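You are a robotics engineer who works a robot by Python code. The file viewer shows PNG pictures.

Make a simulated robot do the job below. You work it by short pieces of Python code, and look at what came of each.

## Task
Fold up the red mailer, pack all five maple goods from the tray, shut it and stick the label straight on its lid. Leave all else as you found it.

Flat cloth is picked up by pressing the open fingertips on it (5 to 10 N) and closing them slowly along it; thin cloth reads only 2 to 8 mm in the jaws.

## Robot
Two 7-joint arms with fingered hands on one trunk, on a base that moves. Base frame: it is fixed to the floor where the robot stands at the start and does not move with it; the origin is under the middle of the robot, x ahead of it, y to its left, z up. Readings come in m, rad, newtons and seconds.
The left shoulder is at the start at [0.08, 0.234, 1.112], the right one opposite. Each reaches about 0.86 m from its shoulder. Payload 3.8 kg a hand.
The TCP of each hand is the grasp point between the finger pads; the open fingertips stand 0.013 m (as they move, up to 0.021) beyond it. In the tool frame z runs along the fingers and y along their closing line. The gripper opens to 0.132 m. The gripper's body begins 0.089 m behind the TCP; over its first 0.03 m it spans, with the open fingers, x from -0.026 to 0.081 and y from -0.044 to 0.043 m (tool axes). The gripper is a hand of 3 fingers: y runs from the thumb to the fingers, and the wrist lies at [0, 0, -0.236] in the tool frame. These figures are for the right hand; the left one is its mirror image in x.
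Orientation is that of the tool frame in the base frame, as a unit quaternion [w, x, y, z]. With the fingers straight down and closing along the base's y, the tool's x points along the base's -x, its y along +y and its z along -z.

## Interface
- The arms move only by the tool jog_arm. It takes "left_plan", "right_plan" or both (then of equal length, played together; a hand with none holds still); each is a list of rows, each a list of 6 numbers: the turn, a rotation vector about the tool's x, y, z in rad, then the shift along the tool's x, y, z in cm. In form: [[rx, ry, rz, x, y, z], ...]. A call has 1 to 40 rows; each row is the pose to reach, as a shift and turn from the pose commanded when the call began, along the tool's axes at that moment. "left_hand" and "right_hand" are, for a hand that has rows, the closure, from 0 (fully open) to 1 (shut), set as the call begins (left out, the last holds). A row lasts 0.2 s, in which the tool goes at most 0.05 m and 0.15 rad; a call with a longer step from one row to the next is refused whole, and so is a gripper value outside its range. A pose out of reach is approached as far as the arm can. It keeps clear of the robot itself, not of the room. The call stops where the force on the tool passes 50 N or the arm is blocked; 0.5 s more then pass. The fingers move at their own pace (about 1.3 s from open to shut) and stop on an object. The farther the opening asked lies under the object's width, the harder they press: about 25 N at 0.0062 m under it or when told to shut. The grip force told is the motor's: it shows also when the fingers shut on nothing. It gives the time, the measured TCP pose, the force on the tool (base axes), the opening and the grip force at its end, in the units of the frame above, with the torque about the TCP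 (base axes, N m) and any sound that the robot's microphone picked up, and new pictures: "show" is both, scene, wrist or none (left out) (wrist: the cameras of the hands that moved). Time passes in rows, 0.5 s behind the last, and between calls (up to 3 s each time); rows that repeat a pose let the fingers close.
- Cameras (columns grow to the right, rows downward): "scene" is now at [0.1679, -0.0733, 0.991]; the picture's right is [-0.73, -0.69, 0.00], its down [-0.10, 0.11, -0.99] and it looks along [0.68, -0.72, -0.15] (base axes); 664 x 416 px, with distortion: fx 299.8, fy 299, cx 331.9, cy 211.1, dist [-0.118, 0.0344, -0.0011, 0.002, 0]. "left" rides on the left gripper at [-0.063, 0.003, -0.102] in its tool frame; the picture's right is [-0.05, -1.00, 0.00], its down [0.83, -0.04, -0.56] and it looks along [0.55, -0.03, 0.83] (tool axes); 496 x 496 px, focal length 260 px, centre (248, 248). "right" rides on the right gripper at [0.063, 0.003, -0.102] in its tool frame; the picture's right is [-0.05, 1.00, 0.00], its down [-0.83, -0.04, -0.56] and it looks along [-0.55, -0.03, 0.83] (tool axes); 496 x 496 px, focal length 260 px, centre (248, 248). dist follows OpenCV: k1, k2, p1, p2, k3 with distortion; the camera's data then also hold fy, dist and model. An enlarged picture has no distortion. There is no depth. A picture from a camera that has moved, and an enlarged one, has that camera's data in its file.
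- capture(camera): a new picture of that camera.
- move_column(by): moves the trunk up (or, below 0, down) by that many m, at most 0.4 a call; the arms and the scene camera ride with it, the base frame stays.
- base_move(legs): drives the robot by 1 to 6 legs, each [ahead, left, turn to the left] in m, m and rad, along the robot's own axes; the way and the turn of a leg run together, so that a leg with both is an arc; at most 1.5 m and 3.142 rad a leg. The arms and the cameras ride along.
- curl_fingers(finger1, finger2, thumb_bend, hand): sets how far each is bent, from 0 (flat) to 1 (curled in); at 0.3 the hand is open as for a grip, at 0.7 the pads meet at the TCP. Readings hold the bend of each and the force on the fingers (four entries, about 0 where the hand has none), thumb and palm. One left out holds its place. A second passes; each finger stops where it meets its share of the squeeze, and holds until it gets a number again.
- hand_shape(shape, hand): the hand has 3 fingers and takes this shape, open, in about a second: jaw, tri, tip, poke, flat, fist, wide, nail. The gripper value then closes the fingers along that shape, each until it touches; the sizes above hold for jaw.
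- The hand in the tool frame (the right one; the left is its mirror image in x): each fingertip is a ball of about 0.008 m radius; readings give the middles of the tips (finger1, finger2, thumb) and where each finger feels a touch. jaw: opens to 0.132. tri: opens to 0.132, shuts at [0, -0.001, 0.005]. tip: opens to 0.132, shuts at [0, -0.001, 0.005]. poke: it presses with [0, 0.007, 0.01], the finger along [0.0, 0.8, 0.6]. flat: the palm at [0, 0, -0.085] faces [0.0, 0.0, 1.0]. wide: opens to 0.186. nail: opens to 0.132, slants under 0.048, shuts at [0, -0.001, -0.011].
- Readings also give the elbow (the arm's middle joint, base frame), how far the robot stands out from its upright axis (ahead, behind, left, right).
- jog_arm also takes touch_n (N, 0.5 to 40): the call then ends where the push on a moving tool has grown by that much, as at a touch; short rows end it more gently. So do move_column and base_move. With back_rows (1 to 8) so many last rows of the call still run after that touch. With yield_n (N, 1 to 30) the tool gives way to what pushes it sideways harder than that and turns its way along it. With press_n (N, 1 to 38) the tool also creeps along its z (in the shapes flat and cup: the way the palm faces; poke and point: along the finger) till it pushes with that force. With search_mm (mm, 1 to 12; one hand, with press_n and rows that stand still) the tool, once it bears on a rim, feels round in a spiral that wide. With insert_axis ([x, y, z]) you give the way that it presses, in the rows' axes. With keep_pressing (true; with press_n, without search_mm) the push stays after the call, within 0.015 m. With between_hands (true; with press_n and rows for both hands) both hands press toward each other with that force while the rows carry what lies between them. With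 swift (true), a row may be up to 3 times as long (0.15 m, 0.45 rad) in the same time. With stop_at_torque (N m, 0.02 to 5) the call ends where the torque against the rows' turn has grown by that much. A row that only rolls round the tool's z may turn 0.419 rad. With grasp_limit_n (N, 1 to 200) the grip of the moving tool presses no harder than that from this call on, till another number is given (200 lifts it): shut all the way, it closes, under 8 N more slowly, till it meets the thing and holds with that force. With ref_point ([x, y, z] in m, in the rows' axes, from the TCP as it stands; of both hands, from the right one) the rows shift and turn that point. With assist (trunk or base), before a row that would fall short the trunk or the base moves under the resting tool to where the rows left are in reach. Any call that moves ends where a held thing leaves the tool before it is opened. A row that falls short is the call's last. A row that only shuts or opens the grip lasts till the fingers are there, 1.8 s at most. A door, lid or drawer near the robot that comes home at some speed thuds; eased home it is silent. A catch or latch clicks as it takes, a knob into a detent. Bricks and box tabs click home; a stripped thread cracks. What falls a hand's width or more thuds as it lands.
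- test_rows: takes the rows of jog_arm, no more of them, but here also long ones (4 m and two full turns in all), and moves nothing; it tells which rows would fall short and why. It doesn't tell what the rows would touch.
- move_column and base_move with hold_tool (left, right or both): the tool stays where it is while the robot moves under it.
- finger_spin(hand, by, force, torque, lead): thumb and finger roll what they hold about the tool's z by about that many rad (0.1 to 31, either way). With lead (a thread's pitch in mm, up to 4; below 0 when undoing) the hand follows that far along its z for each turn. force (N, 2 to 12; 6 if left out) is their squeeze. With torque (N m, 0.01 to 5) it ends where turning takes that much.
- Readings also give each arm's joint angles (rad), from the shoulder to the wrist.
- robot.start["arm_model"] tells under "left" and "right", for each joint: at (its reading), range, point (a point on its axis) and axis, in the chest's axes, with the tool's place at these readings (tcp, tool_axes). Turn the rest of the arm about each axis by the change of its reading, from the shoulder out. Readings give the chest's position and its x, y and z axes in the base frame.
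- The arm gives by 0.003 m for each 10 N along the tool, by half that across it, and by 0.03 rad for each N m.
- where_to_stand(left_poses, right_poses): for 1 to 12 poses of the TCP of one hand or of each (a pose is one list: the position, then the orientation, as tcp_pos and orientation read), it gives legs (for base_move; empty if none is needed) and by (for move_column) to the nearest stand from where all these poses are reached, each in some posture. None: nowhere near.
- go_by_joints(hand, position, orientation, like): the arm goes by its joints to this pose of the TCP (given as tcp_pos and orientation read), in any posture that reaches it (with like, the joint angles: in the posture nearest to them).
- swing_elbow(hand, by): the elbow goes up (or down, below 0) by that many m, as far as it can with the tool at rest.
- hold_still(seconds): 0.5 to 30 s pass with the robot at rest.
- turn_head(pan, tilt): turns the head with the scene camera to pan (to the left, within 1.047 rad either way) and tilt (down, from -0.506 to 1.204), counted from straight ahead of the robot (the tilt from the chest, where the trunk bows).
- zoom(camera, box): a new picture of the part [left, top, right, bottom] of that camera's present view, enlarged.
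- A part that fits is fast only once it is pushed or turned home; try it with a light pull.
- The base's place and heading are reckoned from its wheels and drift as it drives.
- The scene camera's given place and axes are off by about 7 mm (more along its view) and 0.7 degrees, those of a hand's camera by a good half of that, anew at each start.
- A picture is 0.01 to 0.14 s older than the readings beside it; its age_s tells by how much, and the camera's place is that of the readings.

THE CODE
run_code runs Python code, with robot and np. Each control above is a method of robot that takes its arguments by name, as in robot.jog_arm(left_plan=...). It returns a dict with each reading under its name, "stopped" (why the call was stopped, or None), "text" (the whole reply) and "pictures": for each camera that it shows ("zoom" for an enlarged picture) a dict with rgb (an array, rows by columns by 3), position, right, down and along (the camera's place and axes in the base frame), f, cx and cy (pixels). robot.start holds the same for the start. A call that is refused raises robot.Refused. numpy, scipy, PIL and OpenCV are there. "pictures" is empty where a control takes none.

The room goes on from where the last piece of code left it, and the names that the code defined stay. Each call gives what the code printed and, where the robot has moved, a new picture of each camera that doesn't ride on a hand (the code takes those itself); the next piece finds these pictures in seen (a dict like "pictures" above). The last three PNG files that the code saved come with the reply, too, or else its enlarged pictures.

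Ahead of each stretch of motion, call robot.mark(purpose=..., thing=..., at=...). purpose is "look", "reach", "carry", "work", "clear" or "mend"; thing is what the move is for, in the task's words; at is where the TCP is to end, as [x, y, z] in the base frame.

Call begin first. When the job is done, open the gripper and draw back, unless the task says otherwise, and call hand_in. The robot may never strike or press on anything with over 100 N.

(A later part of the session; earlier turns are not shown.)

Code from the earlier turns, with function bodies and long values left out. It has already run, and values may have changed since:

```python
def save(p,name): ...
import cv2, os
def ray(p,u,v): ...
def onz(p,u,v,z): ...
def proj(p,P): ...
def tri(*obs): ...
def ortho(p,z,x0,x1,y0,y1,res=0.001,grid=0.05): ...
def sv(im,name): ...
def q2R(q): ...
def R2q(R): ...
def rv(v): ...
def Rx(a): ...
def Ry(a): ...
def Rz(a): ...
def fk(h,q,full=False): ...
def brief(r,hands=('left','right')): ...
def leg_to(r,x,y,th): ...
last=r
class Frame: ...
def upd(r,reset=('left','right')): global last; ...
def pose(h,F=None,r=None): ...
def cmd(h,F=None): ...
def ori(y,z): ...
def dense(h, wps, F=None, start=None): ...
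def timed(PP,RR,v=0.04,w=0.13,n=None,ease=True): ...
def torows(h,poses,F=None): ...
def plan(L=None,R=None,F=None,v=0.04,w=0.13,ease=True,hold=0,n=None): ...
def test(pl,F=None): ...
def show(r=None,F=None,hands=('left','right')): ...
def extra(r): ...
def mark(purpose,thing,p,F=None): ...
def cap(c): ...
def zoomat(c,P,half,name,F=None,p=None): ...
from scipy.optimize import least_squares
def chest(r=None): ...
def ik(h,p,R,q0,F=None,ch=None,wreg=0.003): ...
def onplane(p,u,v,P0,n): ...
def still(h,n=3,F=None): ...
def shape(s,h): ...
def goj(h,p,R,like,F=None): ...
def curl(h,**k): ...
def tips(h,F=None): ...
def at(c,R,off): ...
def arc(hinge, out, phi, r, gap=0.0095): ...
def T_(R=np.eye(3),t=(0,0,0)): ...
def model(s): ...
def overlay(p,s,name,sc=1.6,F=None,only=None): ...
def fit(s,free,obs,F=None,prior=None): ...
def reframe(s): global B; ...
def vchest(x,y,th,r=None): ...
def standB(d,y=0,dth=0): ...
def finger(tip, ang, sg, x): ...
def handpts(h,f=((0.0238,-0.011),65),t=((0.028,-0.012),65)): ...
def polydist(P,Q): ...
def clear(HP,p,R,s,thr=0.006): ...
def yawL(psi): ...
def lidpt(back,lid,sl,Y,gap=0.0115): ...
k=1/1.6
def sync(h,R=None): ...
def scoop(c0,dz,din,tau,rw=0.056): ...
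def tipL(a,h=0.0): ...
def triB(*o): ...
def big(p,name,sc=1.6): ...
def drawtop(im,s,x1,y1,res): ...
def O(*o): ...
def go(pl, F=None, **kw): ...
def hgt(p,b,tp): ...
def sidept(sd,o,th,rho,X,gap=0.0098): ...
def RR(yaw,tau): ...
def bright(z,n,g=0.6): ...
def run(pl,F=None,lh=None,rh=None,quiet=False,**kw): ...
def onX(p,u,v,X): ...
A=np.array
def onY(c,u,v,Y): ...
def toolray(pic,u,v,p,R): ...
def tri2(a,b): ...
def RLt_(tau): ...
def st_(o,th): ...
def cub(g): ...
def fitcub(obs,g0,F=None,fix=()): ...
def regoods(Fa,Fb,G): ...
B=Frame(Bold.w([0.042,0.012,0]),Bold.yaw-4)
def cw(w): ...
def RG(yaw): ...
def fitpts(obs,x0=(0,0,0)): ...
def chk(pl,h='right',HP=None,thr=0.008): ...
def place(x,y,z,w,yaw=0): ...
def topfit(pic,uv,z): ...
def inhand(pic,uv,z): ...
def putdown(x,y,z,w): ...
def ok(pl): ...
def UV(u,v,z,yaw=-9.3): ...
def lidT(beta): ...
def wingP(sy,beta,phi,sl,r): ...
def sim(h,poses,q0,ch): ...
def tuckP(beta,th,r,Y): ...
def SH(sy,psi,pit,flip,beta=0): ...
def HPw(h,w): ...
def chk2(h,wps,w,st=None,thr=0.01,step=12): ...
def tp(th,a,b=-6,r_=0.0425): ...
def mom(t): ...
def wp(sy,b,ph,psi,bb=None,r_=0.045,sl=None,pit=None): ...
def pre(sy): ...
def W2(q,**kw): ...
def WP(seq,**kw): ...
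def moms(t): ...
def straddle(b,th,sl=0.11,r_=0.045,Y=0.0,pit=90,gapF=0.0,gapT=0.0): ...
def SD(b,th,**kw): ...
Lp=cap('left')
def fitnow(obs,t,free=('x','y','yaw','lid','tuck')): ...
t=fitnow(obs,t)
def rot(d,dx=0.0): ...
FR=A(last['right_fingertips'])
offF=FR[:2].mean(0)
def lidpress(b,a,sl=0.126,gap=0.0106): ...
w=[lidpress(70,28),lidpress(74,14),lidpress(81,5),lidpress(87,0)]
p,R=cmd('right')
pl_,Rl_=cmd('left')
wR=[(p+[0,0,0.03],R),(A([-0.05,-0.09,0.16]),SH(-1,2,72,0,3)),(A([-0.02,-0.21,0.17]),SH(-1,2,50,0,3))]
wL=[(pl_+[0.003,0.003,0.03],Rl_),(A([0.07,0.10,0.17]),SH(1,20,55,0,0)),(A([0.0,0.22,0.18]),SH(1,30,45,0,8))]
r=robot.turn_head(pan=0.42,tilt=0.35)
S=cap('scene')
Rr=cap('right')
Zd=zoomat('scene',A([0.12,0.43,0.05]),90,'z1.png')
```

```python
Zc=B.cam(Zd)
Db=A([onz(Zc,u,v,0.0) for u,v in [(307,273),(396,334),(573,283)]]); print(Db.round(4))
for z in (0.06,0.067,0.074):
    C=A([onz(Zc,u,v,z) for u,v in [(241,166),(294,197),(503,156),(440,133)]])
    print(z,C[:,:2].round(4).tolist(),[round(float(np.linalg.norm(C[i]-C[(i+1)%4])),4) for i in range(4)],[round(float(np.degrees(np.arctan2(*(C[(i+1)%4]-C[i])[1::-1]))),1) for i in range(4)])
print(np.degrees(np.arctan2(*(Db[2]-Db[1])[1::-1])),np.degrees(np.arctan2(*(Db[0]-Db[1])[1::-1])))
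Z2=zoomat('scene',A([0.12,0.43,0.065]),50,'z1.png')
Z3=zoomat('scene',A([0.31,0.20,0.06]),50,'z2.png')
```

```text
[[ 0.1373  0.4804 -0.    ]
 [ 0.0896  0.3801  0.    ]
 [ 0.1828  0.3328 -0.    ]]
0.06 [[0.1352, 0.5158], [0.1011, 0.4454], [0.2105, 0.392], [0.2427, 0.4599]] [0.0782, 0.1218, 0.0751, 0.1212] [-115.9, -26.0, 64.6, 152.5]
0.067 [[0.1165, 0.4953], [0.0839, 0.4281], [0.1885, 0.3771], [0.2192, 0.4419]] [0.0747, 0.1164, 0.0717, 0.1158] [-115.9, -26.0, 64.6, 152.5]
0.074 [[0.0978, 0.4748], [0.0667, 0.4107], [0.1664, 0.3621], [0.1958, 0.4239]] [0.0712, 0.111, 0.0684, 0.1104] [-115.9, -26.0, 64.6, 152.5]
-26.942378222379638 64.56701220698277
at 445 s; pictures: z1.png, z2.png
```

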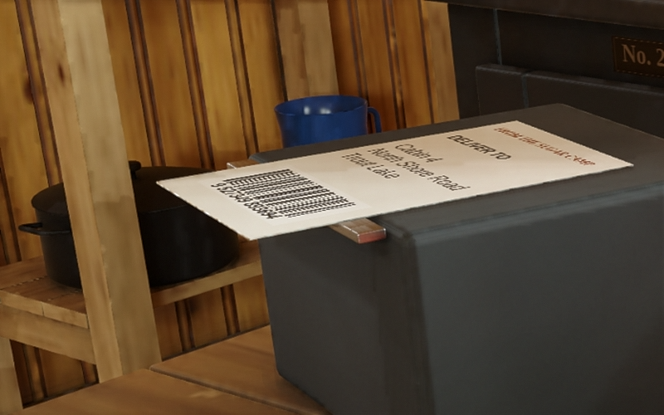

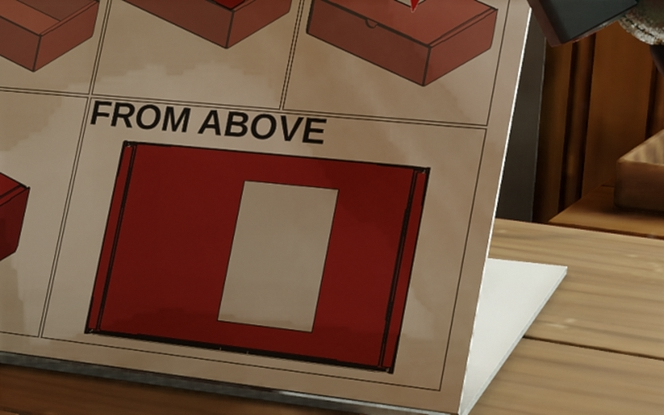

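```python
Hm=cv2.getPerspectiveTransform(np.float32([(123,141),(430,167),(395,374),(86,333)]),np.float32([(0.0815,0.127),(0.0815,-0.127),(-0.0815,-0.127),(-0.0815,0.127)]))
LT=cv2.perspectiveTransform(np.float32([[(244,181),(339,190),(312,332),(218,320)]]),Hm)[0]; print(LT.round(4),LT.mean(0))
H0=np.c_[[0,1.,0],[0,0,1.],[1.,0,0]]
def LH(yaw,pitch,dl=0,tilt=0): return Rz(yaw)@Ry(tilt)@Rz(-dl)@Ry(pitch)@H0
ul=A([np.cos(np.radians(-26)),np.sin(np.radians(-26)),0]); Lf=A([0.083,0.444,0.073])
pl_,Rl_=cmd('left')
for dl in (0,15,28):
    Rp=LH(-26,8,dl); Pp=Lf+0.012*ul; Rq=LH(1.6,0,dl,22); Pq=A([-0.03,-0.035,0.115])
    print('dl',dl)
    for o in sim('left',[(Pp-0.05*Rp[:,2],Rp),(Pp,Rp),(A([-0.02,0.2,0.16]),LH(-10,0,dl,15)),(Pq,Rq)],A([1.0,0.6,-0.3,1.5,-2.0,0.8,-2.5]),None): print('  ',*o)
    test({'left':[(pl_+[0.003,0.003,0.04],Rl_),(A([0.05,0.15,0.17]),SH(1,10,45,0,20)),(A([0.0,0.35,0.15]),LH(-26,25,dl)),(Pp-0.05*Rp[:,2],Rp),(Pp,Rp),(A([-0.02,0.2,0.16]),LH(-10,0,dl,15)),(Pq,Rq)]})
```

```text
[[ 0.0571  0.018 ]
 [ 0.0569 -0.0597]
 [-0.0575 -0.0581]
 [-0.0573  0.0184]] [-0.0002 -0.0204]
dl 0
   [ 0.22  1.46 -0.62  1.58 -2.36 -0.48 -2.58] 0.0 0.0 [-0.42  0.58  0.27]
   [ 0.45  1.38 -0.79  1.49 -2.35 -0.43 -2.58] 0.0 0.0 [-0.38  0.56  0.25]
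   [ 0.17  0.27 -0.01  2.5  -2.86  1.19 -3.  ] 0.0081 0.097 [-0.43  0.34  0.01]
   [ 2.17  0.13 -2.06  2.   -2.37  1.58 -0.5 ] 0.0 0.0 [-0.18  0.12  0.44]
7 rows: left hand would fall short: row 6, 7 (row 6: joint 5, 7 at its end (1 is at the shoulder); short by 0.035 m and 0.052 rad; another posture of the arm reaches the last pose; with assist the robot looks for a place from which the rows are in reach)
left fingertips at the last pose, as now bent (base frame): [[0.526, -0.652, 0.978], [0.524, -0.628, 0.977], [0.521, -0.641, 0.976]]
dl 15
   [ 0.93  1.49 -1.57  1.22 -2.37 -0.99 -2.4 ] 0.0 0.0 [-0.34  0.56  0.31]
   [ 1.07  1.39 -1.71  1.18 -2.28 -0.95 -2.43] 0.0 0.0 [-0.3   0.54  0.3 ]
   [ 0.17  0.79 -0.15  2.45 -2.73  0.86 -2.61] 0.0 0.0 [-0.42  0.48  0.09]
   [ 2.16  0.25 -2.17  2.16 -2.72  1.48 -0.41] 0.0 0.0 [-0.16  0.16  0.45]
7 rows: left hand would fall short: row 6, 7 (row 6: joint 7 at its end (1 is at the shoulder); short by 0.16 m and 0.192 rad; another posture of the arm reaches the last pose; with assist the robot looks for a place from which the rows are in reach)
left fingertips at the last pose, as now bent (base frame): [[0.523, -0.653, 0.98], [0.527, -0.63, 0.976], [0.521, -0.641, 0.976]]
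dl 28
   [ 1.1   1.26 -1.9   0.72 -2.38 -1.42 -2.22] 0.0 0.0 [-0.27  0.52  0.28]
   [ 1.17  1.2  -1.95  0.77 -2.34 -1.33 -2.25] 0.0 0.0 [-0.26  0.51  0.28]
   [ 0.2   1.18 -0.27  2.32 -2.48  0.4  -2.52] 0.0 0.0 [-0.41  0.55  0.19]
   [ 0.3   0.02 -0.38  2.2  -2.86  1.09 -3.  ] 0.0152 0.215 [-0.39  0.25  0.  ]
7 rows: left hand would fall short: row 6, 7 (row 6: joint 7 at its end (1 is at the shoulder); short by 0.067 m and 0.07 rad; another posture of the arm reaches the last pose; with assist the robot looks for a place from which the rows are in reach)
left fingertips at the last pose, as now bent (base frame): [[0.52, -0.653, 0.981], [0.529, -0.632, 0.975], [0.521, -0.642, 0.976]]
at 449 s; pictures: scene
```

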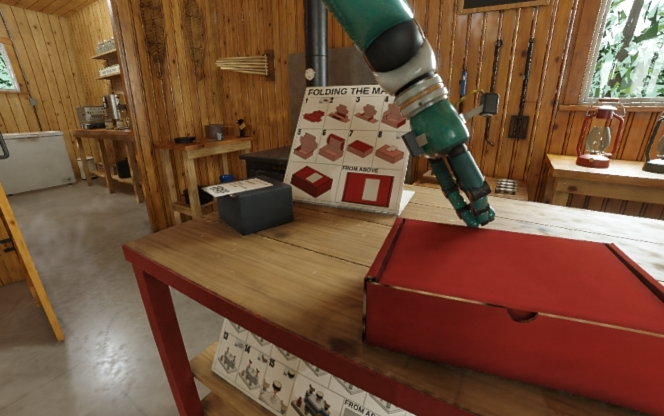

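```python
Lf=A([0.100,0.461,0.067])
def simrow(h,ps,q0,ch,lab=''):
    print(lab)
    for o in sim(h,ps,q0,ch): print('    ',*o)
for dl in (0,20,30):
  Rp=LH(-26,8,dl); Pp=Lf+0.012*ul; Rq=LH(1.6,0,dl,22); Pq=A([-0.03,-0.027,0.115])
  simrow('left',[(Pp-0.05*Rp[:,2],Rp),(Pp,Rp)],A([0.8,0.7,0.0,1.5,0.0,0.5,0.0]),None,f'dl {dl} pick')
  for d,y in ((0.48,0.015),(0.56,-0.05),(0.62,-0.08)):
    simrow('left',[(A([-0.02,0.15,0.16]),LH(-5,0,dl,15)),(Pq,Rq)],A([0.3,0.2,0.0,2.2,0.3,-1.0,0.0]),vchest(*standB(d,y)),f'  place {d} {y}')
for d,y in ((0.48,0.015),(0.56,-0.05),(0.62,-0.08)):
    simrow('right',[(A([0.055,-0.035,0.09]),SH(-1,ps,pi,0)) for ps,pi in ((0,50),(25,45),(45,40))],last['right_joint angles'],vchest(*standB(d,y)),f'right {d} {y}')
```

```text
dl 0 pick
     [ 0.2   1.33 -0.45  1.45  0.35  0.46  0.9 ] 0.0 0.0 [-0.42  0.57  0.23]
     [ 0.4   1.26 -0.58  1.35  0.29  0.42  0.95] 0.0 0.0 [-0.38  0.55  0.21]
  place 0.48 0.015
     [ 0.22  0.08 -0.35  2.47 -0.29 -1.26  0.28] 0.0 0.0 [-0.42  0.27 -0.  ]
     [ 0.53 -0.09 -0.86  2.02 -0.75 -1.59  0.79] 0.0 0.0 [-0.34  0.19  0.03]
  place 0.56 -0.05
     [ 0.36  0.21 -0.08  2.26  0.   -1.15  0.23] 0.0 0.0 [-0.45  0.25  0.02]
     [ 0.59  0.05 -0.63  1.98 -0.53 -1.44  0.74] 0.0 0.0 [-0.39  0.17  0.04]
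  place 0.62 -0.08
     [ 0.47  0.25  0.02  2.04  0.12 -1.05  0.17] 0.0 0.0 [-0.47  0.23  0.03]
     [ 0.67  0.1  -0.5   1.84 -0.41 -1.31  0.71] 0.0 0.0 [-0.43  0.16  0.05]
dl 20 pick
     [ 0.56  1.19 -0.6   0.84 -0.12  1.13  1.25] 0.0 0.0 [-0.34  0.54  0.21]
     [ 0.65  1.12 -0.65  0.82 -0.17  1.06  1.27] 0.0 0.0 [-0.31  0.52  0.2 ]
  place 0.48 0.015
     [ 0.2   0.25 -0.09  2.45  0.4  -1.12  0.09] 0.0 0.0 [-0.42  0.33  0.01]
     [ 0.43  0.08 -0.73  2.2  -0.36 -1.3   0.66] 0.0 0.0 [-0.36  0.25  0.01]
  place 0.56 -0.05
     [ 0.34  0.38  0.08  2.16  0.67 -1.01 -0.03] 0.0 0.0 [-0.45  0.31  0.03]
     [ 0.48  0.14 -0.44  2.09 -0.08 -1.15  0.49] 0.0 0.0 [-0.42  0.21  0.02]
  place 0.62 -0.08
     [ 0.47  0.42  0.13  1.92  0.79 -0.96 -0.16] 0.0 0.0 [-0.47  0.28  0.05]
     [ 0.56  0.16 -0.3   1.92  0.07 -1.05  0.38] 0.0 0.0 [-0.45  0.18  0.04]
dl 30 pick
     [ 0.93  1.02 -1.15  0.2   0.1   1.59  1.18] 0.005 0.029 [-0.25  0.48  0.21]
     [ 1.    0.95 -1.31  0.2   0.23  1.53  1.16] 0.0026 0.015 [-0.23  0.46  0.21]
  place 0.48 0.015
     [ 0.21  0.37 -0.01  2.37  0.74 -1.03 -0.01] 0.0 0.0 [-0.42  0.37  0.02]
     [ 0.37  0.11 -0.61  2.23 -0.09 -1.13  0.5 ] 0.0 0.0 [-0.38  0.27  0.01]
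  place 0.56 -0.05
     [ 0.36  0.42  0.15  2.05  1.   -1.01 -0.25] 0.0 0.0 [-0.45  0.32  0.04]
     [ 0.44  0.15 -0.32  2.08  0.22 -1.04  0.27] 0.0 0.0 [-0.43  0.22  0.02]
  place 0.62 -0.08
     [ 0.51  0.41  0.22  1.79  1.09 -1.03 -0.42] 0.0 0.0 [-0.46  0.28  0.06]
     [ 0.54  0.16 -0.18  1.89  0.38 -0.98  0.13] 0.0 0.0 [-0.46  0.19  0.04]
right 0.48 0.015
     [ 1.38  0.85 -1.18  1.37 -1.12  1.04 -2.52] 0.0 0.0 [-0.18 -0.38  0.29]
     [ 1.3   0.99 -1.2   1.72 -1.54  0.69 -1.79] 0.0 0.0 [-0.2  -0.42  0.29]
     [ 1.08  0.93 -0.98  1.93 -2.24  0.83 -1.07] 0.0 0.0 [-0.22 -0.42  0.23]
right 0.56 -0.05
     [ 1.49  0.44 -1.08  0.68 -1.17  1.23 -2.75] 0.0 0.0 [-0.22 -0.31  0.29]
     [ 1.38  0.66 -1.13  1.25 -1.48  0.8  -1.99] 0.0 0.0 [-0.24 -0.39  0.27]
     [ 1.3   0.7  -1.13  1.52 -2.11  0.72 -1.17] 0.0 0.0 [-0.25 -0.41  0.25]
right 0.62 -0.08
     [ 1.65  0.2  -1.45  0.19 -0.74  1.17 -2.98] 0.0198 0.111 [-0.28 -0.25  0.3 ]
     [ 1.55  0.42 -1.32  0.72 -1.07  0.8  -2.35] 0.0 0.0 [-0.28 -0.33  0.3 ]
     [ 1.54  0.55 -1.42  1.14 -1.74  0.51 -1.36] 0.0 0.0 [-0.28 -0.37  0.3 ]
at 449 s; pictures: none, as the robot has not moved
```

```python
dl=15
Rp=LH(-26,12,dl); Pp=Lf+0.012*ul; Ppre=Pp-0.075*LH(-26,0,dl)[:,2]+[0,0,0.03]
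qpre=sim('left',[(Ppre,Rp)],A([0.5,1.2,-0.6,1.1,0.0,0.8,1.1]),None)[0]; print(Ppre,qpre)
Plift=A([0.07,0.075,0.185]); Rlift=SH(1,12,55,0,0)
wl=[(pl_+[0.003,0.002,0.03],Rl_),(Plift,Rlift)]
test(plan(L=wl))
q0=sim('left',wl,last['left_joint angles'],None)[-1]; print(q0)
Cp,CR=chest(); HP=HPw('left',0.04)
for u in np.linspace(0,1,11):
    q=q0[0]*(1-u)+qpre[0]*u; P,Rm=fk('left',q); Pw=B.l(CR@P+Cp); Rw=B.R.T@CR@Rm
    Q=A([Pw+Rw@x for _,x,_ in HP]); print(round(u,1),Pw.round(3),Rw[:,2].round(2),'min z',Q[:,2].min().round(3),'max x',Q[:,0].max().round(3))
```

```text
[0.0542 0.5049 0.097 ] (array([ 0.41,  1.4 , -0.62,  1.14,  0.04,  0.91,  1.24]), 0.0, 0.0, array([-0.38,  0.57,  0.26]))
5 rows: every row is in reach
left fingertips at the last pose, as now bent (base frame): [[0.618, -0.535, 1.051], [0.612, -0.517, 1.036], [0.612, -0.526, 1.046]]
(array([ 2.34,  0.72, -2.57,  1.46, -2.86, -0.71,  0.08]), 0.0, 0.0, array([-0.2 ,  0.3 ,  0.53]))
0.0 [0.069 0.077 0.182] [ 0.11 -0.56 -0.82] min z 0.171 max x 0.117
0.1 [0.11  0.037 0.182] [ 0.25 -0.75 -0.61] min z 0.162 max x 0.148
0.2 [0.161 0.047 0.178] [ 0.45 -0.78 -0.44] min z 0.148 max x 0.185
0.3 [0.205 0.098 0.155] [ 0.63 -0.68 -0.38] min z 0.118 max x 0.217
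0.4 [0.226 0.171 0.11 ] [ 0.73 -0.54 -0.42] min z 0.074 max x 0.242
0.5 [0.218 0.246 0.056] [ 0.73 -0.43 -0.53] min z 0.027 max x 0.24
0.6 [0.187 0.31  0.01 ] [ 0.67 -0.41 -0.62] min z -0.009 max x 0.208
0.7 [ 0.147  0.36  -0.014] [ 0.61 -0.46 -0.64] min z -0.023 max x 0.161
0.8 [ 0.109  0.404 -0.007] [ 0.6  -0.56 -0.57] min z -0.027 max x 0.118
0.9 [0.08  0.45  0.031] [ 0.65 -0.63 -0.42] min z -0.002 max x 0.094
1.0 [0.054 0.503 0.096] [ 0.74 -0.65 -0.21] min z 0.053 max x 0.07
at 451 s; pictures: scene
```

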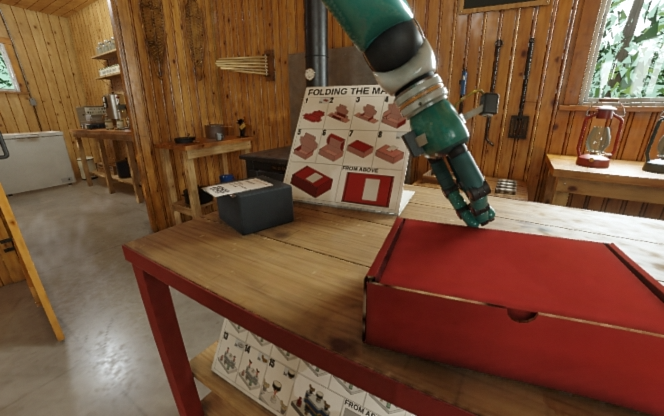

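```python
FLIP=Rz(180)
def LF(yaw,pitch,dl=0,tilt=0): return LH(yaw,pitch,dl,tilt)@FLIP
def brief(pl):
    r=robot.test_rows(**{h+'_plan':torows(h,pl[h],B) for h in pl}); return r['text'].split('\n')[0][:230]
for dl in (0,12,22):
  for sh in ((0,0,0),(0.08,0.065,0),(0.14,0.095,0)):
    Rp=LF(-26,10,dl); Pp=Lf+0.012*ul; Ppre=Pp-0.07*LF(-26,0,dl)[:,2]+[0,0,0.02]
    Rq=LF(1.6,0,dl,22); Pq=A([-0.03,-0.027,0.115])+sh
    w=[(pl_+[0.003,0.002,0.035],Rl_),(A([0.06,0.15,0.175]),SH(1,20,45,0,-35)),(A([0.01,0.38,0.16]),LF(-26,20,dl)),(Ppre,Rp),(Pp,Rp),(Pp-0.03*ul+[0,0,0.03],Rp),(A([0.02,0.35,0.14])+A(sh)*0.3,LF(-8,5,dl)),(A([-0.02,0.15,0.16])+A(sh)*0.7,LF(0,0,dl,15)),(Pq,Rq)]
    print(dl,sh,brief({'left':w}))
```

```text
0 (0, 0, 0) left hand would fall short: row 9 (row 9: the arm would meet the robot's body; short by 0.074 m and 0.052 rad; another posture of the arm reaches the last pose; with assist the robot looks for a place from which the rows are in re
0 (0.08, 0.065, 0) every row is in reach
0 (0.14, 0.095, 0) every row is in reach
12 (0, 0, 0) every row is in reach
12 (0.08, 0.065, 0) every row is in reach
12 (0.14, 0.095, 0) every row is in reach
22 (0, 0, 0) every row is in reach
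22 (0.08, 0.065, 0) every row is in reach
22 (0.14, 0.095, 0) every row is in reach
at 454 s; pictures: scene
```

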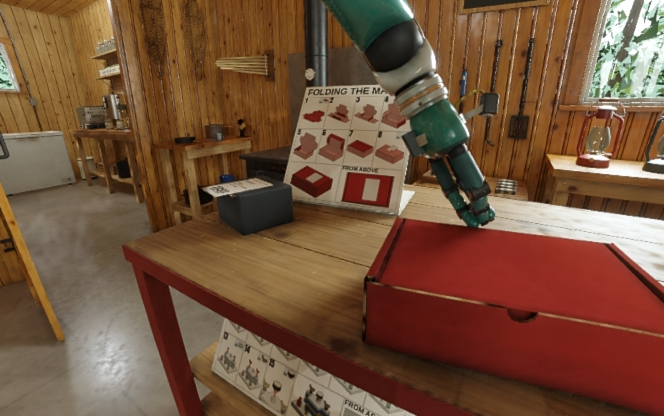

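```python
dl=22
t=dict(t,lid=91.5,tuck=88)
vl=A([-ul[1],ul[0],0]); Dc=A([0.0896,0.3801,0])+0.052*ul+0.056*vl
def dispdist(Q,rad):
    d=Q-Dc; q=np.c_[np.abs(d@ul)-0.055,np.abs(d@vl)-0.058,Q[:,2]-0.066]; return np.linalg.norm(np.maximum(q,0),axis=1)+np.minimum(q.max(1),0)-rad
def chk3(h,w,wd,step=25):
    PP,RRr=dense(h,w); HP=HPw(h,wd); rad=A([x[2] for x in HP])
    for i in list(range(0,600,step))+[599]:
        Rm=RRr[i].as_matrix(); Q=A([PP[i]+Rm@x for _,x,_ in HP]); dd=dispdist(Q,rad); j=dd.argmin()
        c=clear(HP,PP[i],Rm,t,0.015)
        if c or dd[j]<0.02: print(PP[i].round(3),c,'disp',HP[j][0],dd[j].round(3))
Rp=LF(-26,12,dl); Pp=Lf+0.012*ul; Ppre=Pp-0.06*LF(-26,0,dl)[:,2]+[0,0,0.018]
w=[(pl_+[0.003,0.002,0.035],Rl_),(A([0.07,0.15,0.18]),SH(1,20,45,0,-35)),(A([0.02,0.38,0.165]),LF(-26,22,dl)),(Ppre+[-0.01,-0.005,0.02],LF(-26,15,dl)),(Ppre,Rp)]
chk3('left',w,0.03); print(Ppre); pl=plan(L=w); test(pl)
```

```text
[0.104 0.018 0.085] thtip-back:7 thtip-lid:3 disp body 0.251
[0.0706 0.5003 0.085 ]
22 rows: every row is in reach
left fingertips at the last pose, as now bent (base frame): [[0.595, -0.094, 0.944], [0.579, -0.112, 0.945], [0.586, -0.102, 0.947]]
at 457 s; pictures: scene
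```

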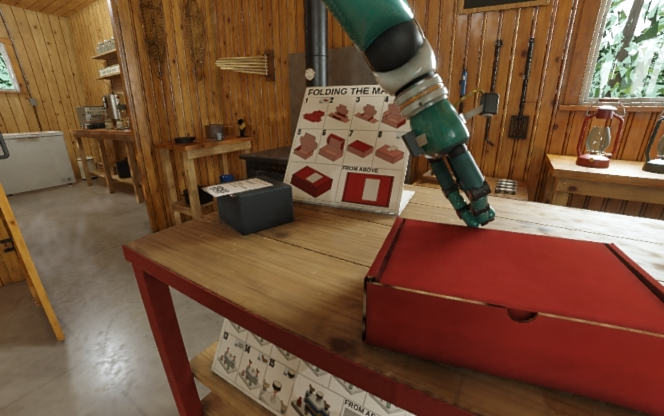

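```python
mark('reach','label',Ppre)
r=run(pl,lh=cw(0.03))
Lp=cap('left'); big(Lp,'l.png'); S=cap('scene')
Z2=zoomat('scene',A([0.12,0.44,0.065]),60,'z1.png')
```

```text
t 462.3 stopped: None sound: None
  left p [0.0728 0.5011 0.0866] z [ 0.65 -0.73 -0.21] y [-0.14  0.15 -0.98] F [-0.6  0.3  0.8] w 0.0298 gf 0.0 ff [0.0, 0.1, 0.0, 0.0, 0.0, 0.0] j [ 1.26  1.31 -2.17  0.82 -2.24 -1.34  0.9 ]
   > left joints allow a turn about the tool's z of: [4.014, -2.094]
at 462 s; pictures: scene, l.png, z1.png
```

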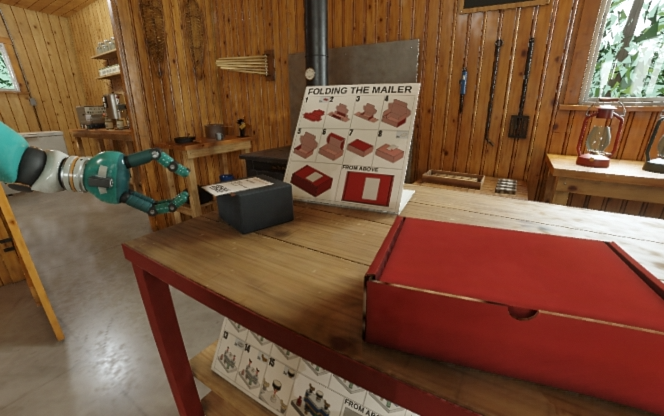

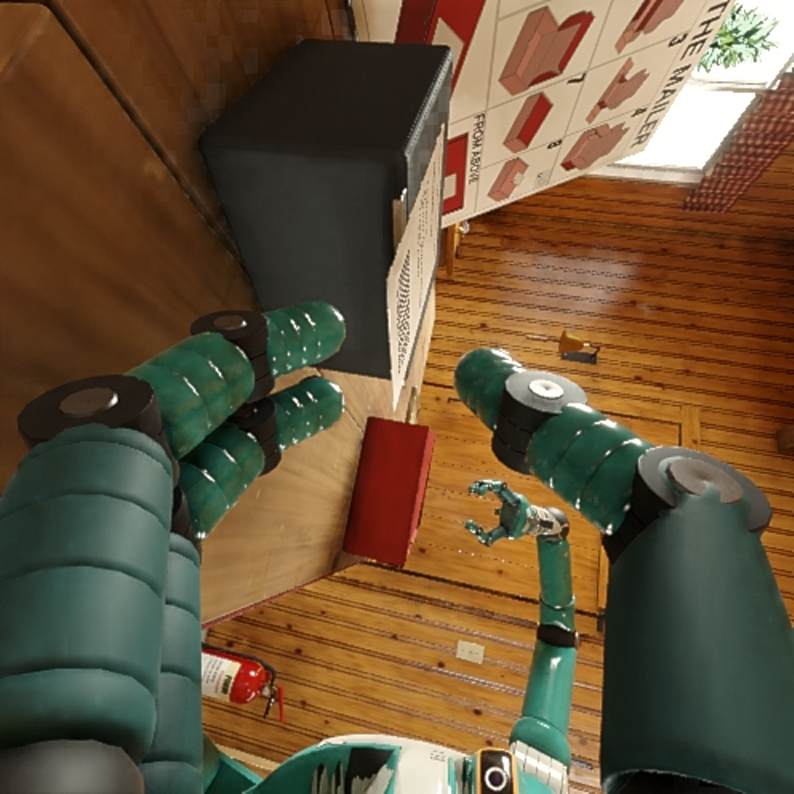

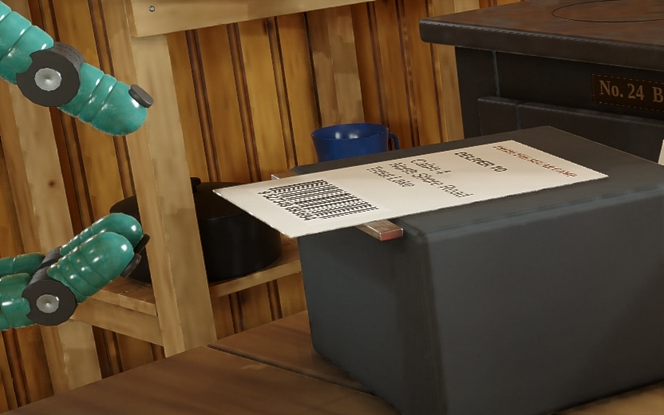

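```python
def tri2(obs):
    Am=np.zeros((3,3)); b=np.zeros(3); rs=[]
    for p,u,v in obs:
        o,d=ray(B.cam(p),u,v); d=d/np.linalg.norm(d); Pm=np.eye(3)-np.outer(d,d); Am+=Pm; b+=Pm@o; rs.append((o,Pm))
    X=np.linalg.solve(Am,b); return X,[round(float(np.linalg.norm(Pm@(X-o)))*1000,1) for o,Pm in rs]
C=[]
for (u,v),(a,b) in zip([(388,275),(394,413),(441,235),(442,123)],[(212,190),(290,238),(608,176),(512,139)]):
    X,e=tri2([(Lp,u*k,v*k),(Z2,a,b)]); C.append(X); print(X.round(4),e)
C=A(C); print([round(float(np.linalg.norm(C[i]-C[(i+1)%4])),4) for i in range(4)])
T_=T_; TT=tips('left')[0]; print(TT, proj(Z2,B.w(TT)).round(0))
zl=robot.zoom(camera='left',box=[170,60,370,260])['pictures']['zoom']; save(zl,'z2.png')
```

```text
[0.112  0.4891 0.0721] [3.0, 3.0]
[0.0733 0.4171 0.073 ] [2.1, 2.1]
[0.1907 0.3772 0.0723] [5.8, 5.8]
[0.2151 0.4381 0.0724] [3.0, 3.0]
[0.0817, 0.1241, 0.0656, 0.115]
[[0.0825 0.5082 0.062 ]
 [0.0643 0.4925 0.062 ]
 [0.0795 0.4944 0.108 ]] [[109. 225.]
 [ 98. 245.]
 [108.  97.]]
at 462 s; pictures: scene, z2.png
```

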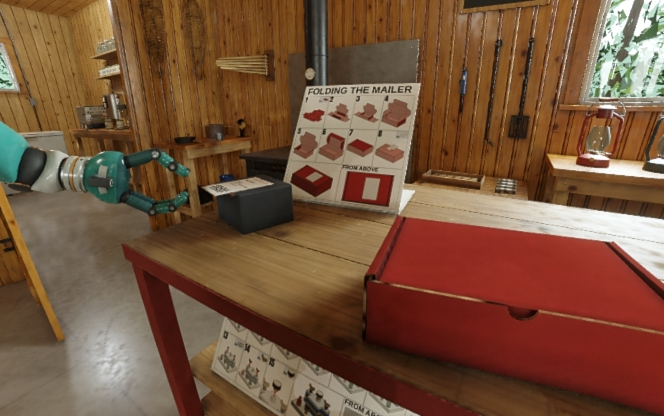

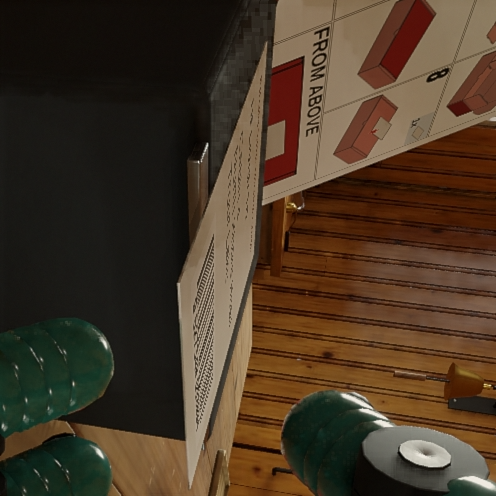

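```python
ob=[(Z2,i,a-14,b-12) for i,(a,b) in enumerate([(212,190),(290,238),(608,176),(512,139)])]+[(zl,0,179,285),(zl,1,189,487),(zl,3,266,43)]
def labelC(x):
    u=A([np.cos(x[3]),np.sin(x[3]),0]); v=A([-u[1],u[0],0]); c=x[:3]
    return A([c+v*x[5]/2,c-v*x[5]/2,c-v*x[5]/2+u*x[4],c+v*x[5]/2+u*x[4]])
def f(x):
    Cc=labelC(x); e=[]
    for p,i,u,v in ob:
        o,d=ray(B.cam(p),u,v); d=d/np.linalg.norm(d); X=Cc[i]-o; e+=list(1000*(X-d*(X@d)))
    return A(e)
o=least_squares(f,[0.09,0.45,0.072,-0.45,0.114,0.076],x_scale=[.001]*3+[.01,.001,.001]); X=o.x; print(X.round(4),np.degrees(X[3]),np.linalg.norm(o.fun.reshape(-1,3),axis=1).round(1))
bar,e=tri2([(zl,190,158),(Z2,272-14,176-12)]); print('bar left front',bar,e,(bar-X[:3])@A([np.cos(X[3]),np.sin(X[3]),0]))
q=onz(B.cam(Z2),383-14,233-12,X[2]-0.001); print('bar right front',q,(q-X[:3])@A([np.cos(X[3]),np.sin(X[3]),0]))
```

```text
[ 0.092   0.4589  0.075  -0.4655  0.1141  0.0771] -26.670255424000594 [1.4 1.4 0.8 0.5 1.  0.7 1.8]
bar left front [0.1378 0.4937 0.0725] [0.6, 0.6] 0.025243793831350878
bar right front [0.0891 0.4003 0.074 ] 0.02371455744576306
at 462 s; pictures: none, as the robot has not moved
```

```python
dl=16; yl=np.degrees(X[3]); ul=A([np.cos(X[3]),np.sin(X[3]),0]); Lf=X[:3].copy()
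Rp=LF(yl,2,dl); Pp=Lf+0.0095*ul-0.0045*Rp[:,2]
mark('reach','label',Pp)
w=[(Pp-0.028*Rp[:,2]+[0,0,0.001],Rp),(Pp,Rp)]
r=run(ok(plan(L=w,v=0.015)),lh=cw(0.02))
print(tips('left')[0]); TT=tips('left')[0]; print((TT-Lf)@ul,(TT-Lf)@A([-ul[1],ul[0],0]))
Z2=zoomat('scene',A([0.11,0.45,0.07]),45,'z1.png'); Lp=cap('left'); zl=robot.zoom(camera='left',box=[150,100,350,300])['pictures']['zoom']; save(zl,'z2.png')
```

```text
5 rows: every row is in reach
left fingertips at the last pose, as now bent (base frame): [[0.624, -0.134, 0.913], [0.609, -0.153, 0.914], [0.618, -0.144, 0.96]]
t 463.8 stopped: None sound: None
  left p [0.0995 0.4565 0.0763] z [ 0.73 -0.69 -0.04] y [-0.03  0.02 -1.  ] F [1.2 0.  0.1] w 0.0206 gf 0.1 ff [0.0, 0.0, 0.0, 0.1, 0.0, 0.0] j [ 1.19  1.26 -2.04  0.95 -2.05 -1.25  0.71]
   > left joints allow a turn about the tool's z of: [3.84, -2.269]
[[0.1113 0.4639 0.057 ]
 [0.0949 0.4461 0.059 ]
 [0.1026 0.4546 0.094 ]]
[0.015  0.0083 0.0114] [ 0.0132 -0.0101  0.0009]
at 464 s; pictures: scene, z1.png, z2.png
```

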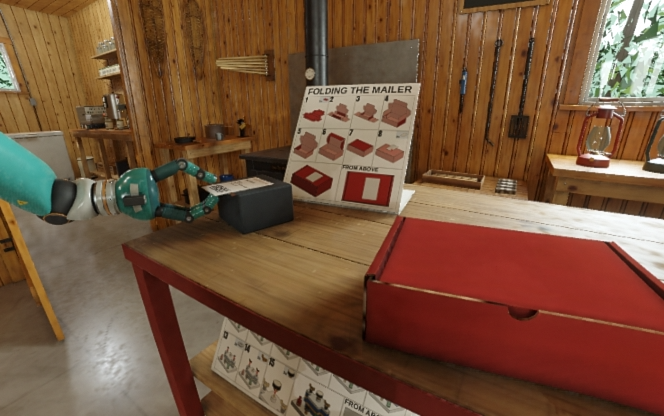

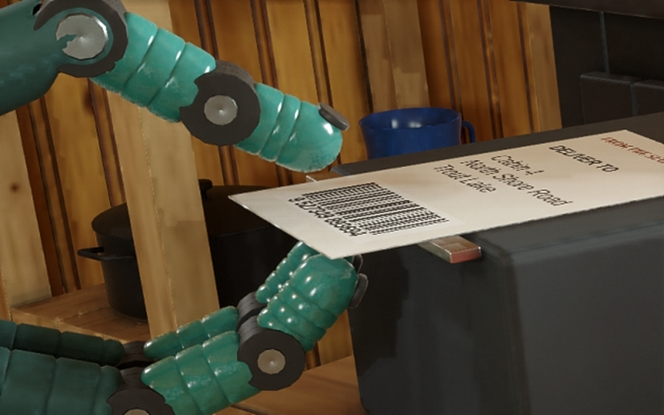

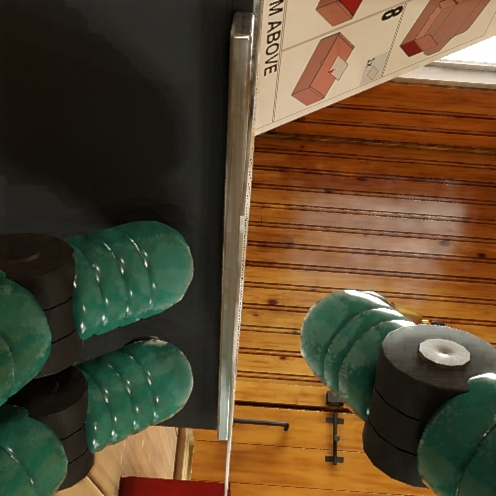

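```python
p,R=cmd('left')
r=run(plan(L=[(p-0.001*ul,R)],hold=3),lh=1.0,grasp_limit_n=8)
Z2=zoomat('scene',A([0.11,0.45,0.07]),45,'z1.png'); Lp=cap('left'); zl=robot.zoom(camera='left',box=[150,100,350,300])['pictures']['zoom']; save(zl,'z2.png')
```

```text
t 465.8 stopped: None sound: None
  left p [0.0986 0.4578 0.0766] z [ 0.73 -0.69 -0.04] y [-0.03  0.02 -1.  ] F [-0.6 -0.4  1.3] w 0.0 gf 8.1 ff [3.7, 3.1, 0.0, 0.0, 6.7, 0.0] j [ 1.19  1.27 -2.04  0.96 -2.05 -1.25  0.71]
   > left_touch: [[-0.0107, -0.0004, 0.0047], [0.0125, 0.0015, 0.0047], [0.0003, -0.001, 0.0042]]
   > left joints allow a turn about the tool's z of: [3.84, -2.269]
at 466 s; pictures: scene, z1.png, z2.png
```

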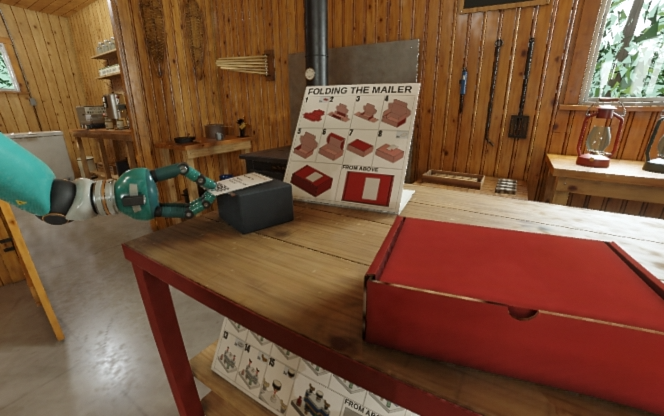

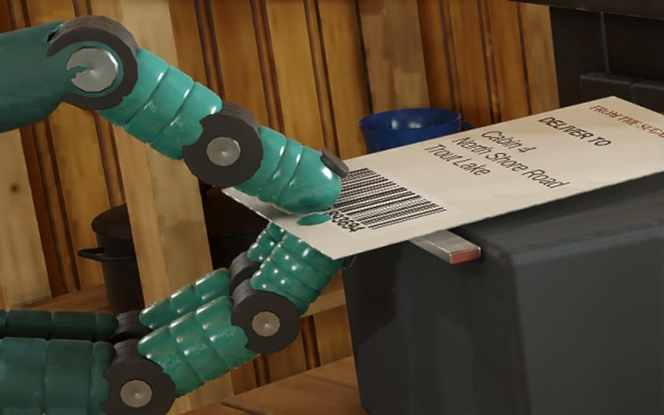

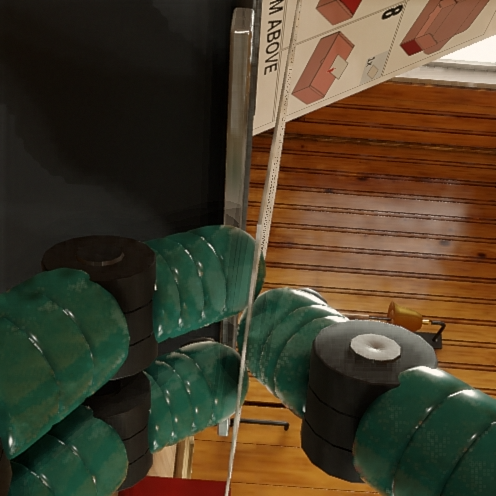

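```python
p,R=cmd('left')
w=[(p-0.012*ul+[0,0,0.025],R),(A([0.04,0.41,0.135]),LF(-15,3,dl)),(A([0.0,0.30,0.15]),LF(-4,3,dl,5))]
mark('carry','label',A([-0.04,-0.027,0.12]))
pl=ok(plan(L=w,v=0.03)); r=run(pl)
S=cap('scene'); Lp=cap('left'); big(Lp,'l.png'); p,R=pose('left')
Z2=zoomat('scene',p+[0.05,0,0],70,'z1.png')
```

```text
9 rows: every row is in reach
left fingertips at the last pose, as now bent (base frame): [[0.535, -0.294, 1.006], [0.528, -0.317, 1.005], [0.533, -0.306, 1.019]]
t 468.1 stopped: None sound: None
  left p [-0.0004  0.3023  0.1504] z [ 0.93 -0.35 -0.14] y [-0.14  0.03 -0.99] F [0.2 0.3 0.4] w 0.0 gf 8.1 ff [3.5, 3.2, 0.0, 0.1, 6.8, 0.0] j [ 1.4   1.68 -1.97  2.31 -0.94 -0.82 -0.68]
   > left_touch: [[-0.0117, -0.0012, 0.0043], [0.0119, -0.0004, 0.004], [-0.0002, -0.0004, 0.0042]]
   > left joints allow a turn about the tool's z of: [2.443, -3.84]
at 468 s; pictures: scene, l.png, z1.png
```

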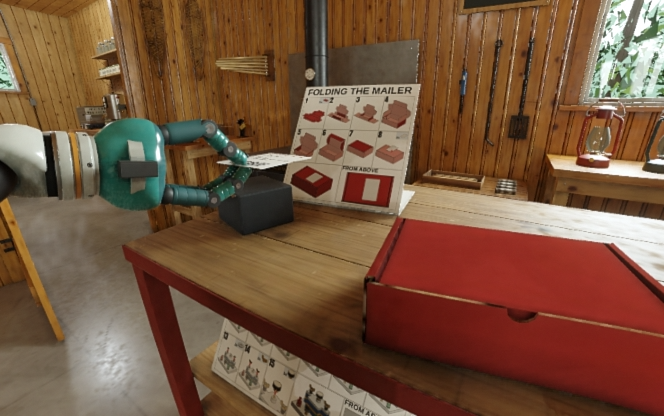

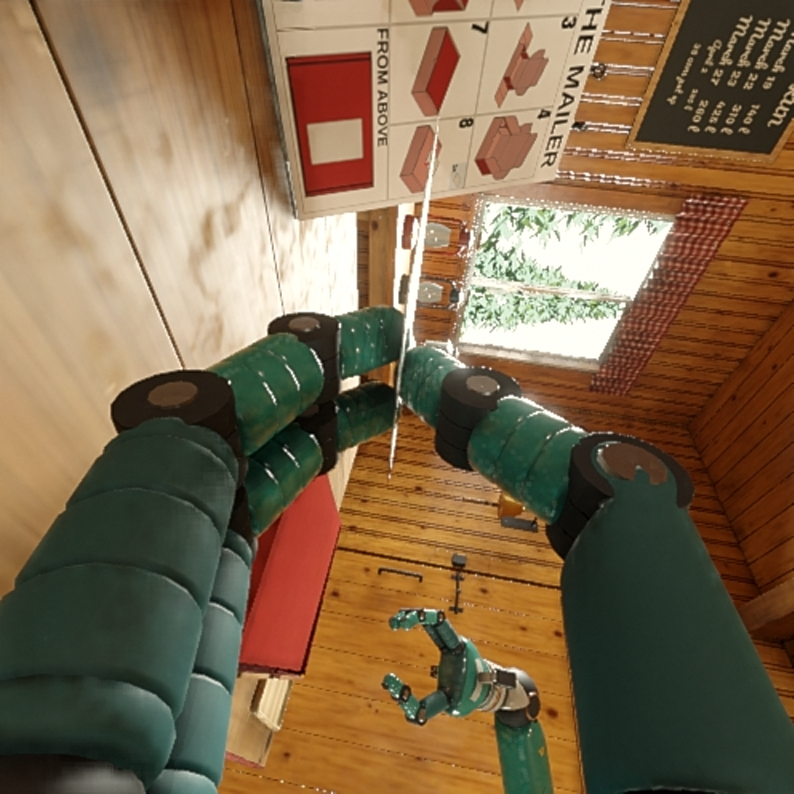

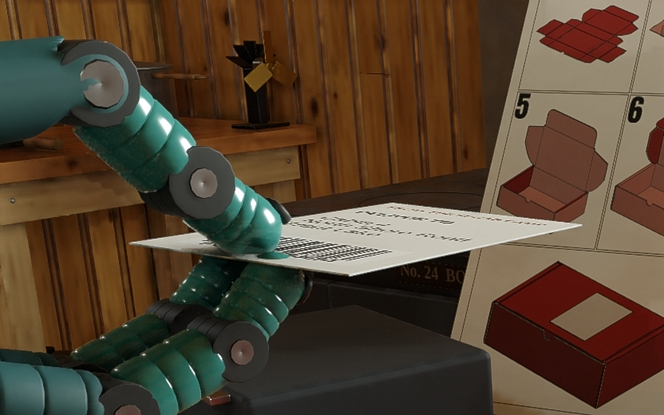

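```python
TT=tips('left')[0]; print(proj(Z2,B.w(TT)).round(0))
LC=A([[0,0.0385,0],[0,-0.0385,0],[0.114,-0.0385,0],[0.114,0.0385,0]])
def labfit(ob,x0,extra=None):
    def f(x):
        Cc=x[:3]+LC@(Rz(x[3])@Ry(x[4])@Rx(x[5])).T; e=[]
        for p,i,u,v in ob:
            o,d=ray(B.cam(p),u,v); d=d/np.linalg.norm(d); X=Cc[i]-o; e+=list(1000*(X-d*(X@d)))
        return A(e)
    o=least_squares(f,x0,x_scale=[.001]*3+[1,1,1]); x=o.x; print(x.round(4),np.linalg.norm(o.fun.reshape(-1,3),axis=1).round(1)); return x
ob=[(Z2,i,a-12,b-10) for i,(a,b) in enumerate([(130,243),(350,276),(583,225),(385,203)])]+[(Lp,1,390*k,478*k),(Lp,3,437*k,118*k)]
x=labfit(ob,[p[0]-0.005,p[1],p[2],-4,0,0])
RL=Rz(x[3])@Ry(x[4])@Rx(x[5]); LinR=R.T@RL; LinP=R.T@(x[:3]-p); print(LinR.round(3),LinP.round(4)); print('tips in label',((TT-x[:3])@RL).round(4))
Rr=cap('right'); overlay(Rr,t,'r.png',only=['lid','front','aR','aL']); overlay(S,t,'o.png',only=['lid','front','aR','aL'])
```

```text
[[230. 254.]
 [276. 266.]
 [247. 211.]]
[-0.0066  0.2991  0.1505 -3.0433  2.3278  1.4509] [1.1 0.9 0.5 0.8 0.8 0.6]
[[-0.301 -0.953  0.036]
 [-0.105 -0.004 -0.994]
 [ 0.948 -0.303 -0.099]] [ 0.0051  0.0007 -0.0047]
tips in label [[ 0.0158  0.0127 -0.0052]
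 [ 0.0083 -0.0101 -0.0049]
 [ 0.012   0.0021  0.008 ]]
at 468 s; pictures: scene, r.png, o.png
```

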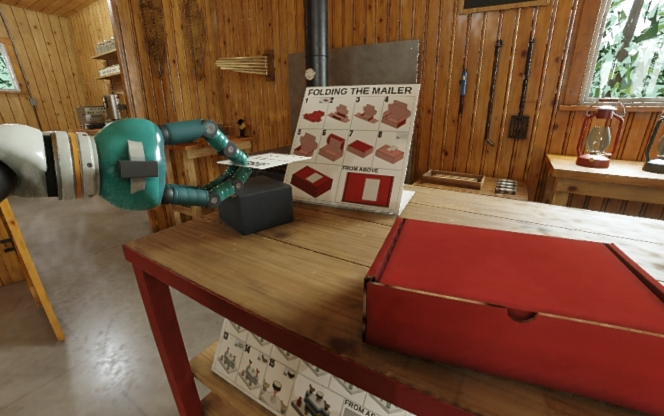

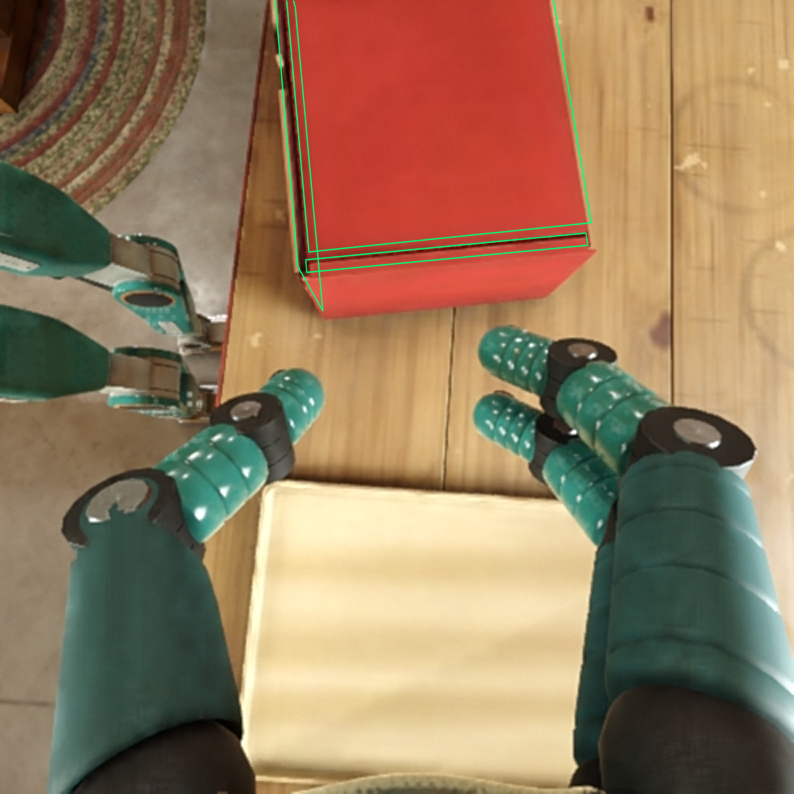

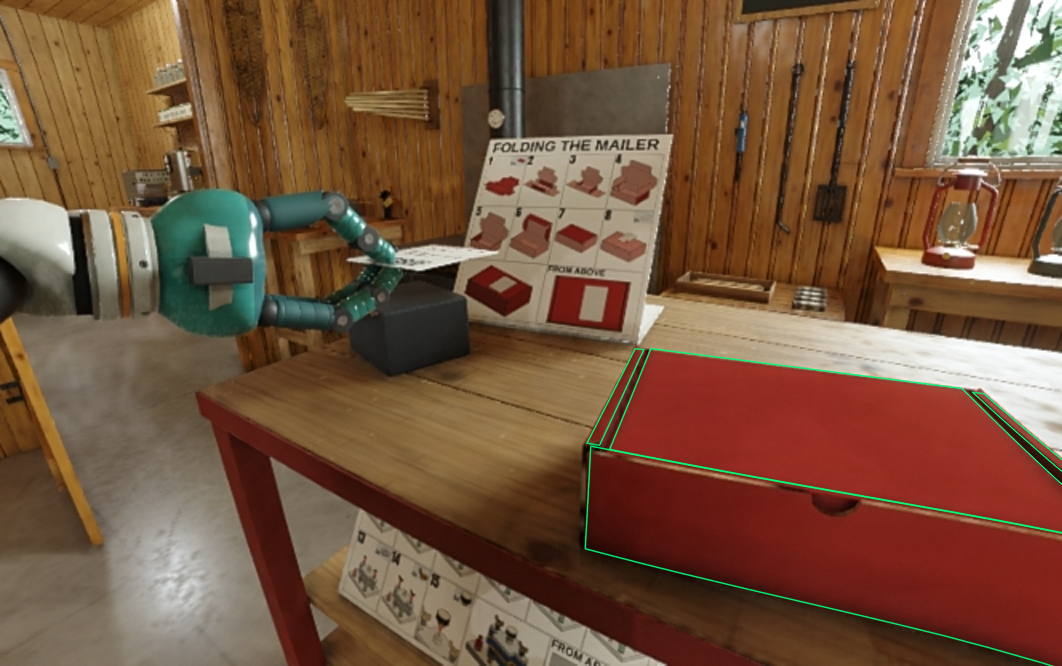

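```python
t=dict(t,y=-0.008)
def labpose(tau,h=0.0,back=0.0,dy=0.0,yaw=1.6,far=None):
    RLb=Rz(yaw)@Ry(tau); far=A([0.0124,-0.008,0.0772])+Rz(1.6)@A([0.057,-0.020+dy,h]) if far is None else far
    c=far-RLb@A([0.114,0,0])-Rz(yaw)@A([back,0,0]); Rh=RLb@LinR.T; return c-Rh@LinP,Rh
for tau in (16,19,22,25):
    P,Rh=labpose(tau); print(tau,P.round(3),clear(HPw('left',0.0),P,Rh,t,0.015),'|',clear(HPw('left',0.012),P,Rh,t,0.015),'|',clear(HPw('left',0.012),*labpose(tau,0,0.026),t,0.015))
    print(brief({'left':[(A([-0.02,0.13,0.16]),labpose(tau-8)[1]),labpose(tau,0.012),labpose(tau),labpose(tau,0,0.028),(labpose(tau,0.01,0.035)[0]+[0,0.08,0],labpose(tau)[1])]}))
```

```text
16 [-0.034 -0.026  0.107] f10-front:2 f11-front:-1 f20-front:10 f21-front:2 f2tip-front:12 f10-lid:9 f11-lid:3 f1tip-lid:7 f21-lid:7 f2tip-lid:10 f10-tuck:9 f11-tuck:3 f1tip-tuck:13 f21-tuck:7 f2tip-tuck:11 | f10-front:4 f11-front:-5 f1tip-front:11 f20-front:11 f21-front:-1 f2tip-front:6 f10-lid:10 f11-lid:-1 f1tip-lid:1 f21-lid:2 f2tip-lid:4 f10-tuck:10 f11-tuck:-1 f1tip-tuck:7 f21-tuck:2 f2tip-tuck:5 | f11-front:0 f1tip-front:0 f21-front:8 f2tip-front:6 f11-lid:7 f1tip-lid:6 f21-lid:15 f2tip-lid:12 f11-tuck:7 f1tip-tuck:6 f21-tuck:15 f2tip-tuck:12
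left hand would fall short: row 4, 5 (row 4: the arm would meet the robot's body; short by 0.017 m and 0.0 rad; another posture of the arm reaches the last pose; with assist the robot looks for a place from which the rows are in r
19 [-0.032 -0.026  0.112] f10-front:7 f11-front:5 f20-front:14 f21-front:9 f10-lid:14 f11-lid:10 f1tip-lid:13 f21-lid:14 f10-tuck:14 f11-tuck:10 f21-tuck:14 | f10-front:7 f11-front:2 f1tip-front:14 f20-front:14 f21-front:5 f2tip-front:11 f10-lid:14 f11-lid:6 f1tip-lid:7 f21-lid:9 f2tip-lid:11 f10-tuck:14 f11-tuck:6 f1tip-tuck:12 f21-tuck:9 f2tip-tuck:12 | f11-front:5 f1tip-front:6 f21-front:11 f2tip-front:11 f11-lid:11 f1tip-lid:11 f11-tuck:11 f1tip-tuck:11
left hand would fall short: row 4, 5 (row 4: the arm would meet the robot's body; short by 0.017 m and 0.0 rad; another posture of the arm reaches the last pose; with assist the robot looks for a place from which the rows are in r
22 [-0.03  -0.026  0.118] f10-front:13 f11-front:12 | f10-front:12 f11-front:9 f21-front:13 f11-lid:13 f1tip-lid:14 f11-tuck:13 | f11-front:10 f1tip-front:11
left hand would fall short: row 4, 5 (row 4: the arm would meet the robot's body; short by 0.014 m and 0.0 rad; another posture of the arm reaches the last pose; with assist the robot looks for a place from which the rows are in r
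25 [-0.028 -0.026  0.123]  |  | 
left hand would fall short: row 4 (row 4: the arm would meet the robot's body; short by 0.006 m and 0.0 rad; another posture of the arm reaches the last pose; with assist the robot looks for a place from which the rows are in reac
at 468 s; pictures: scene
```

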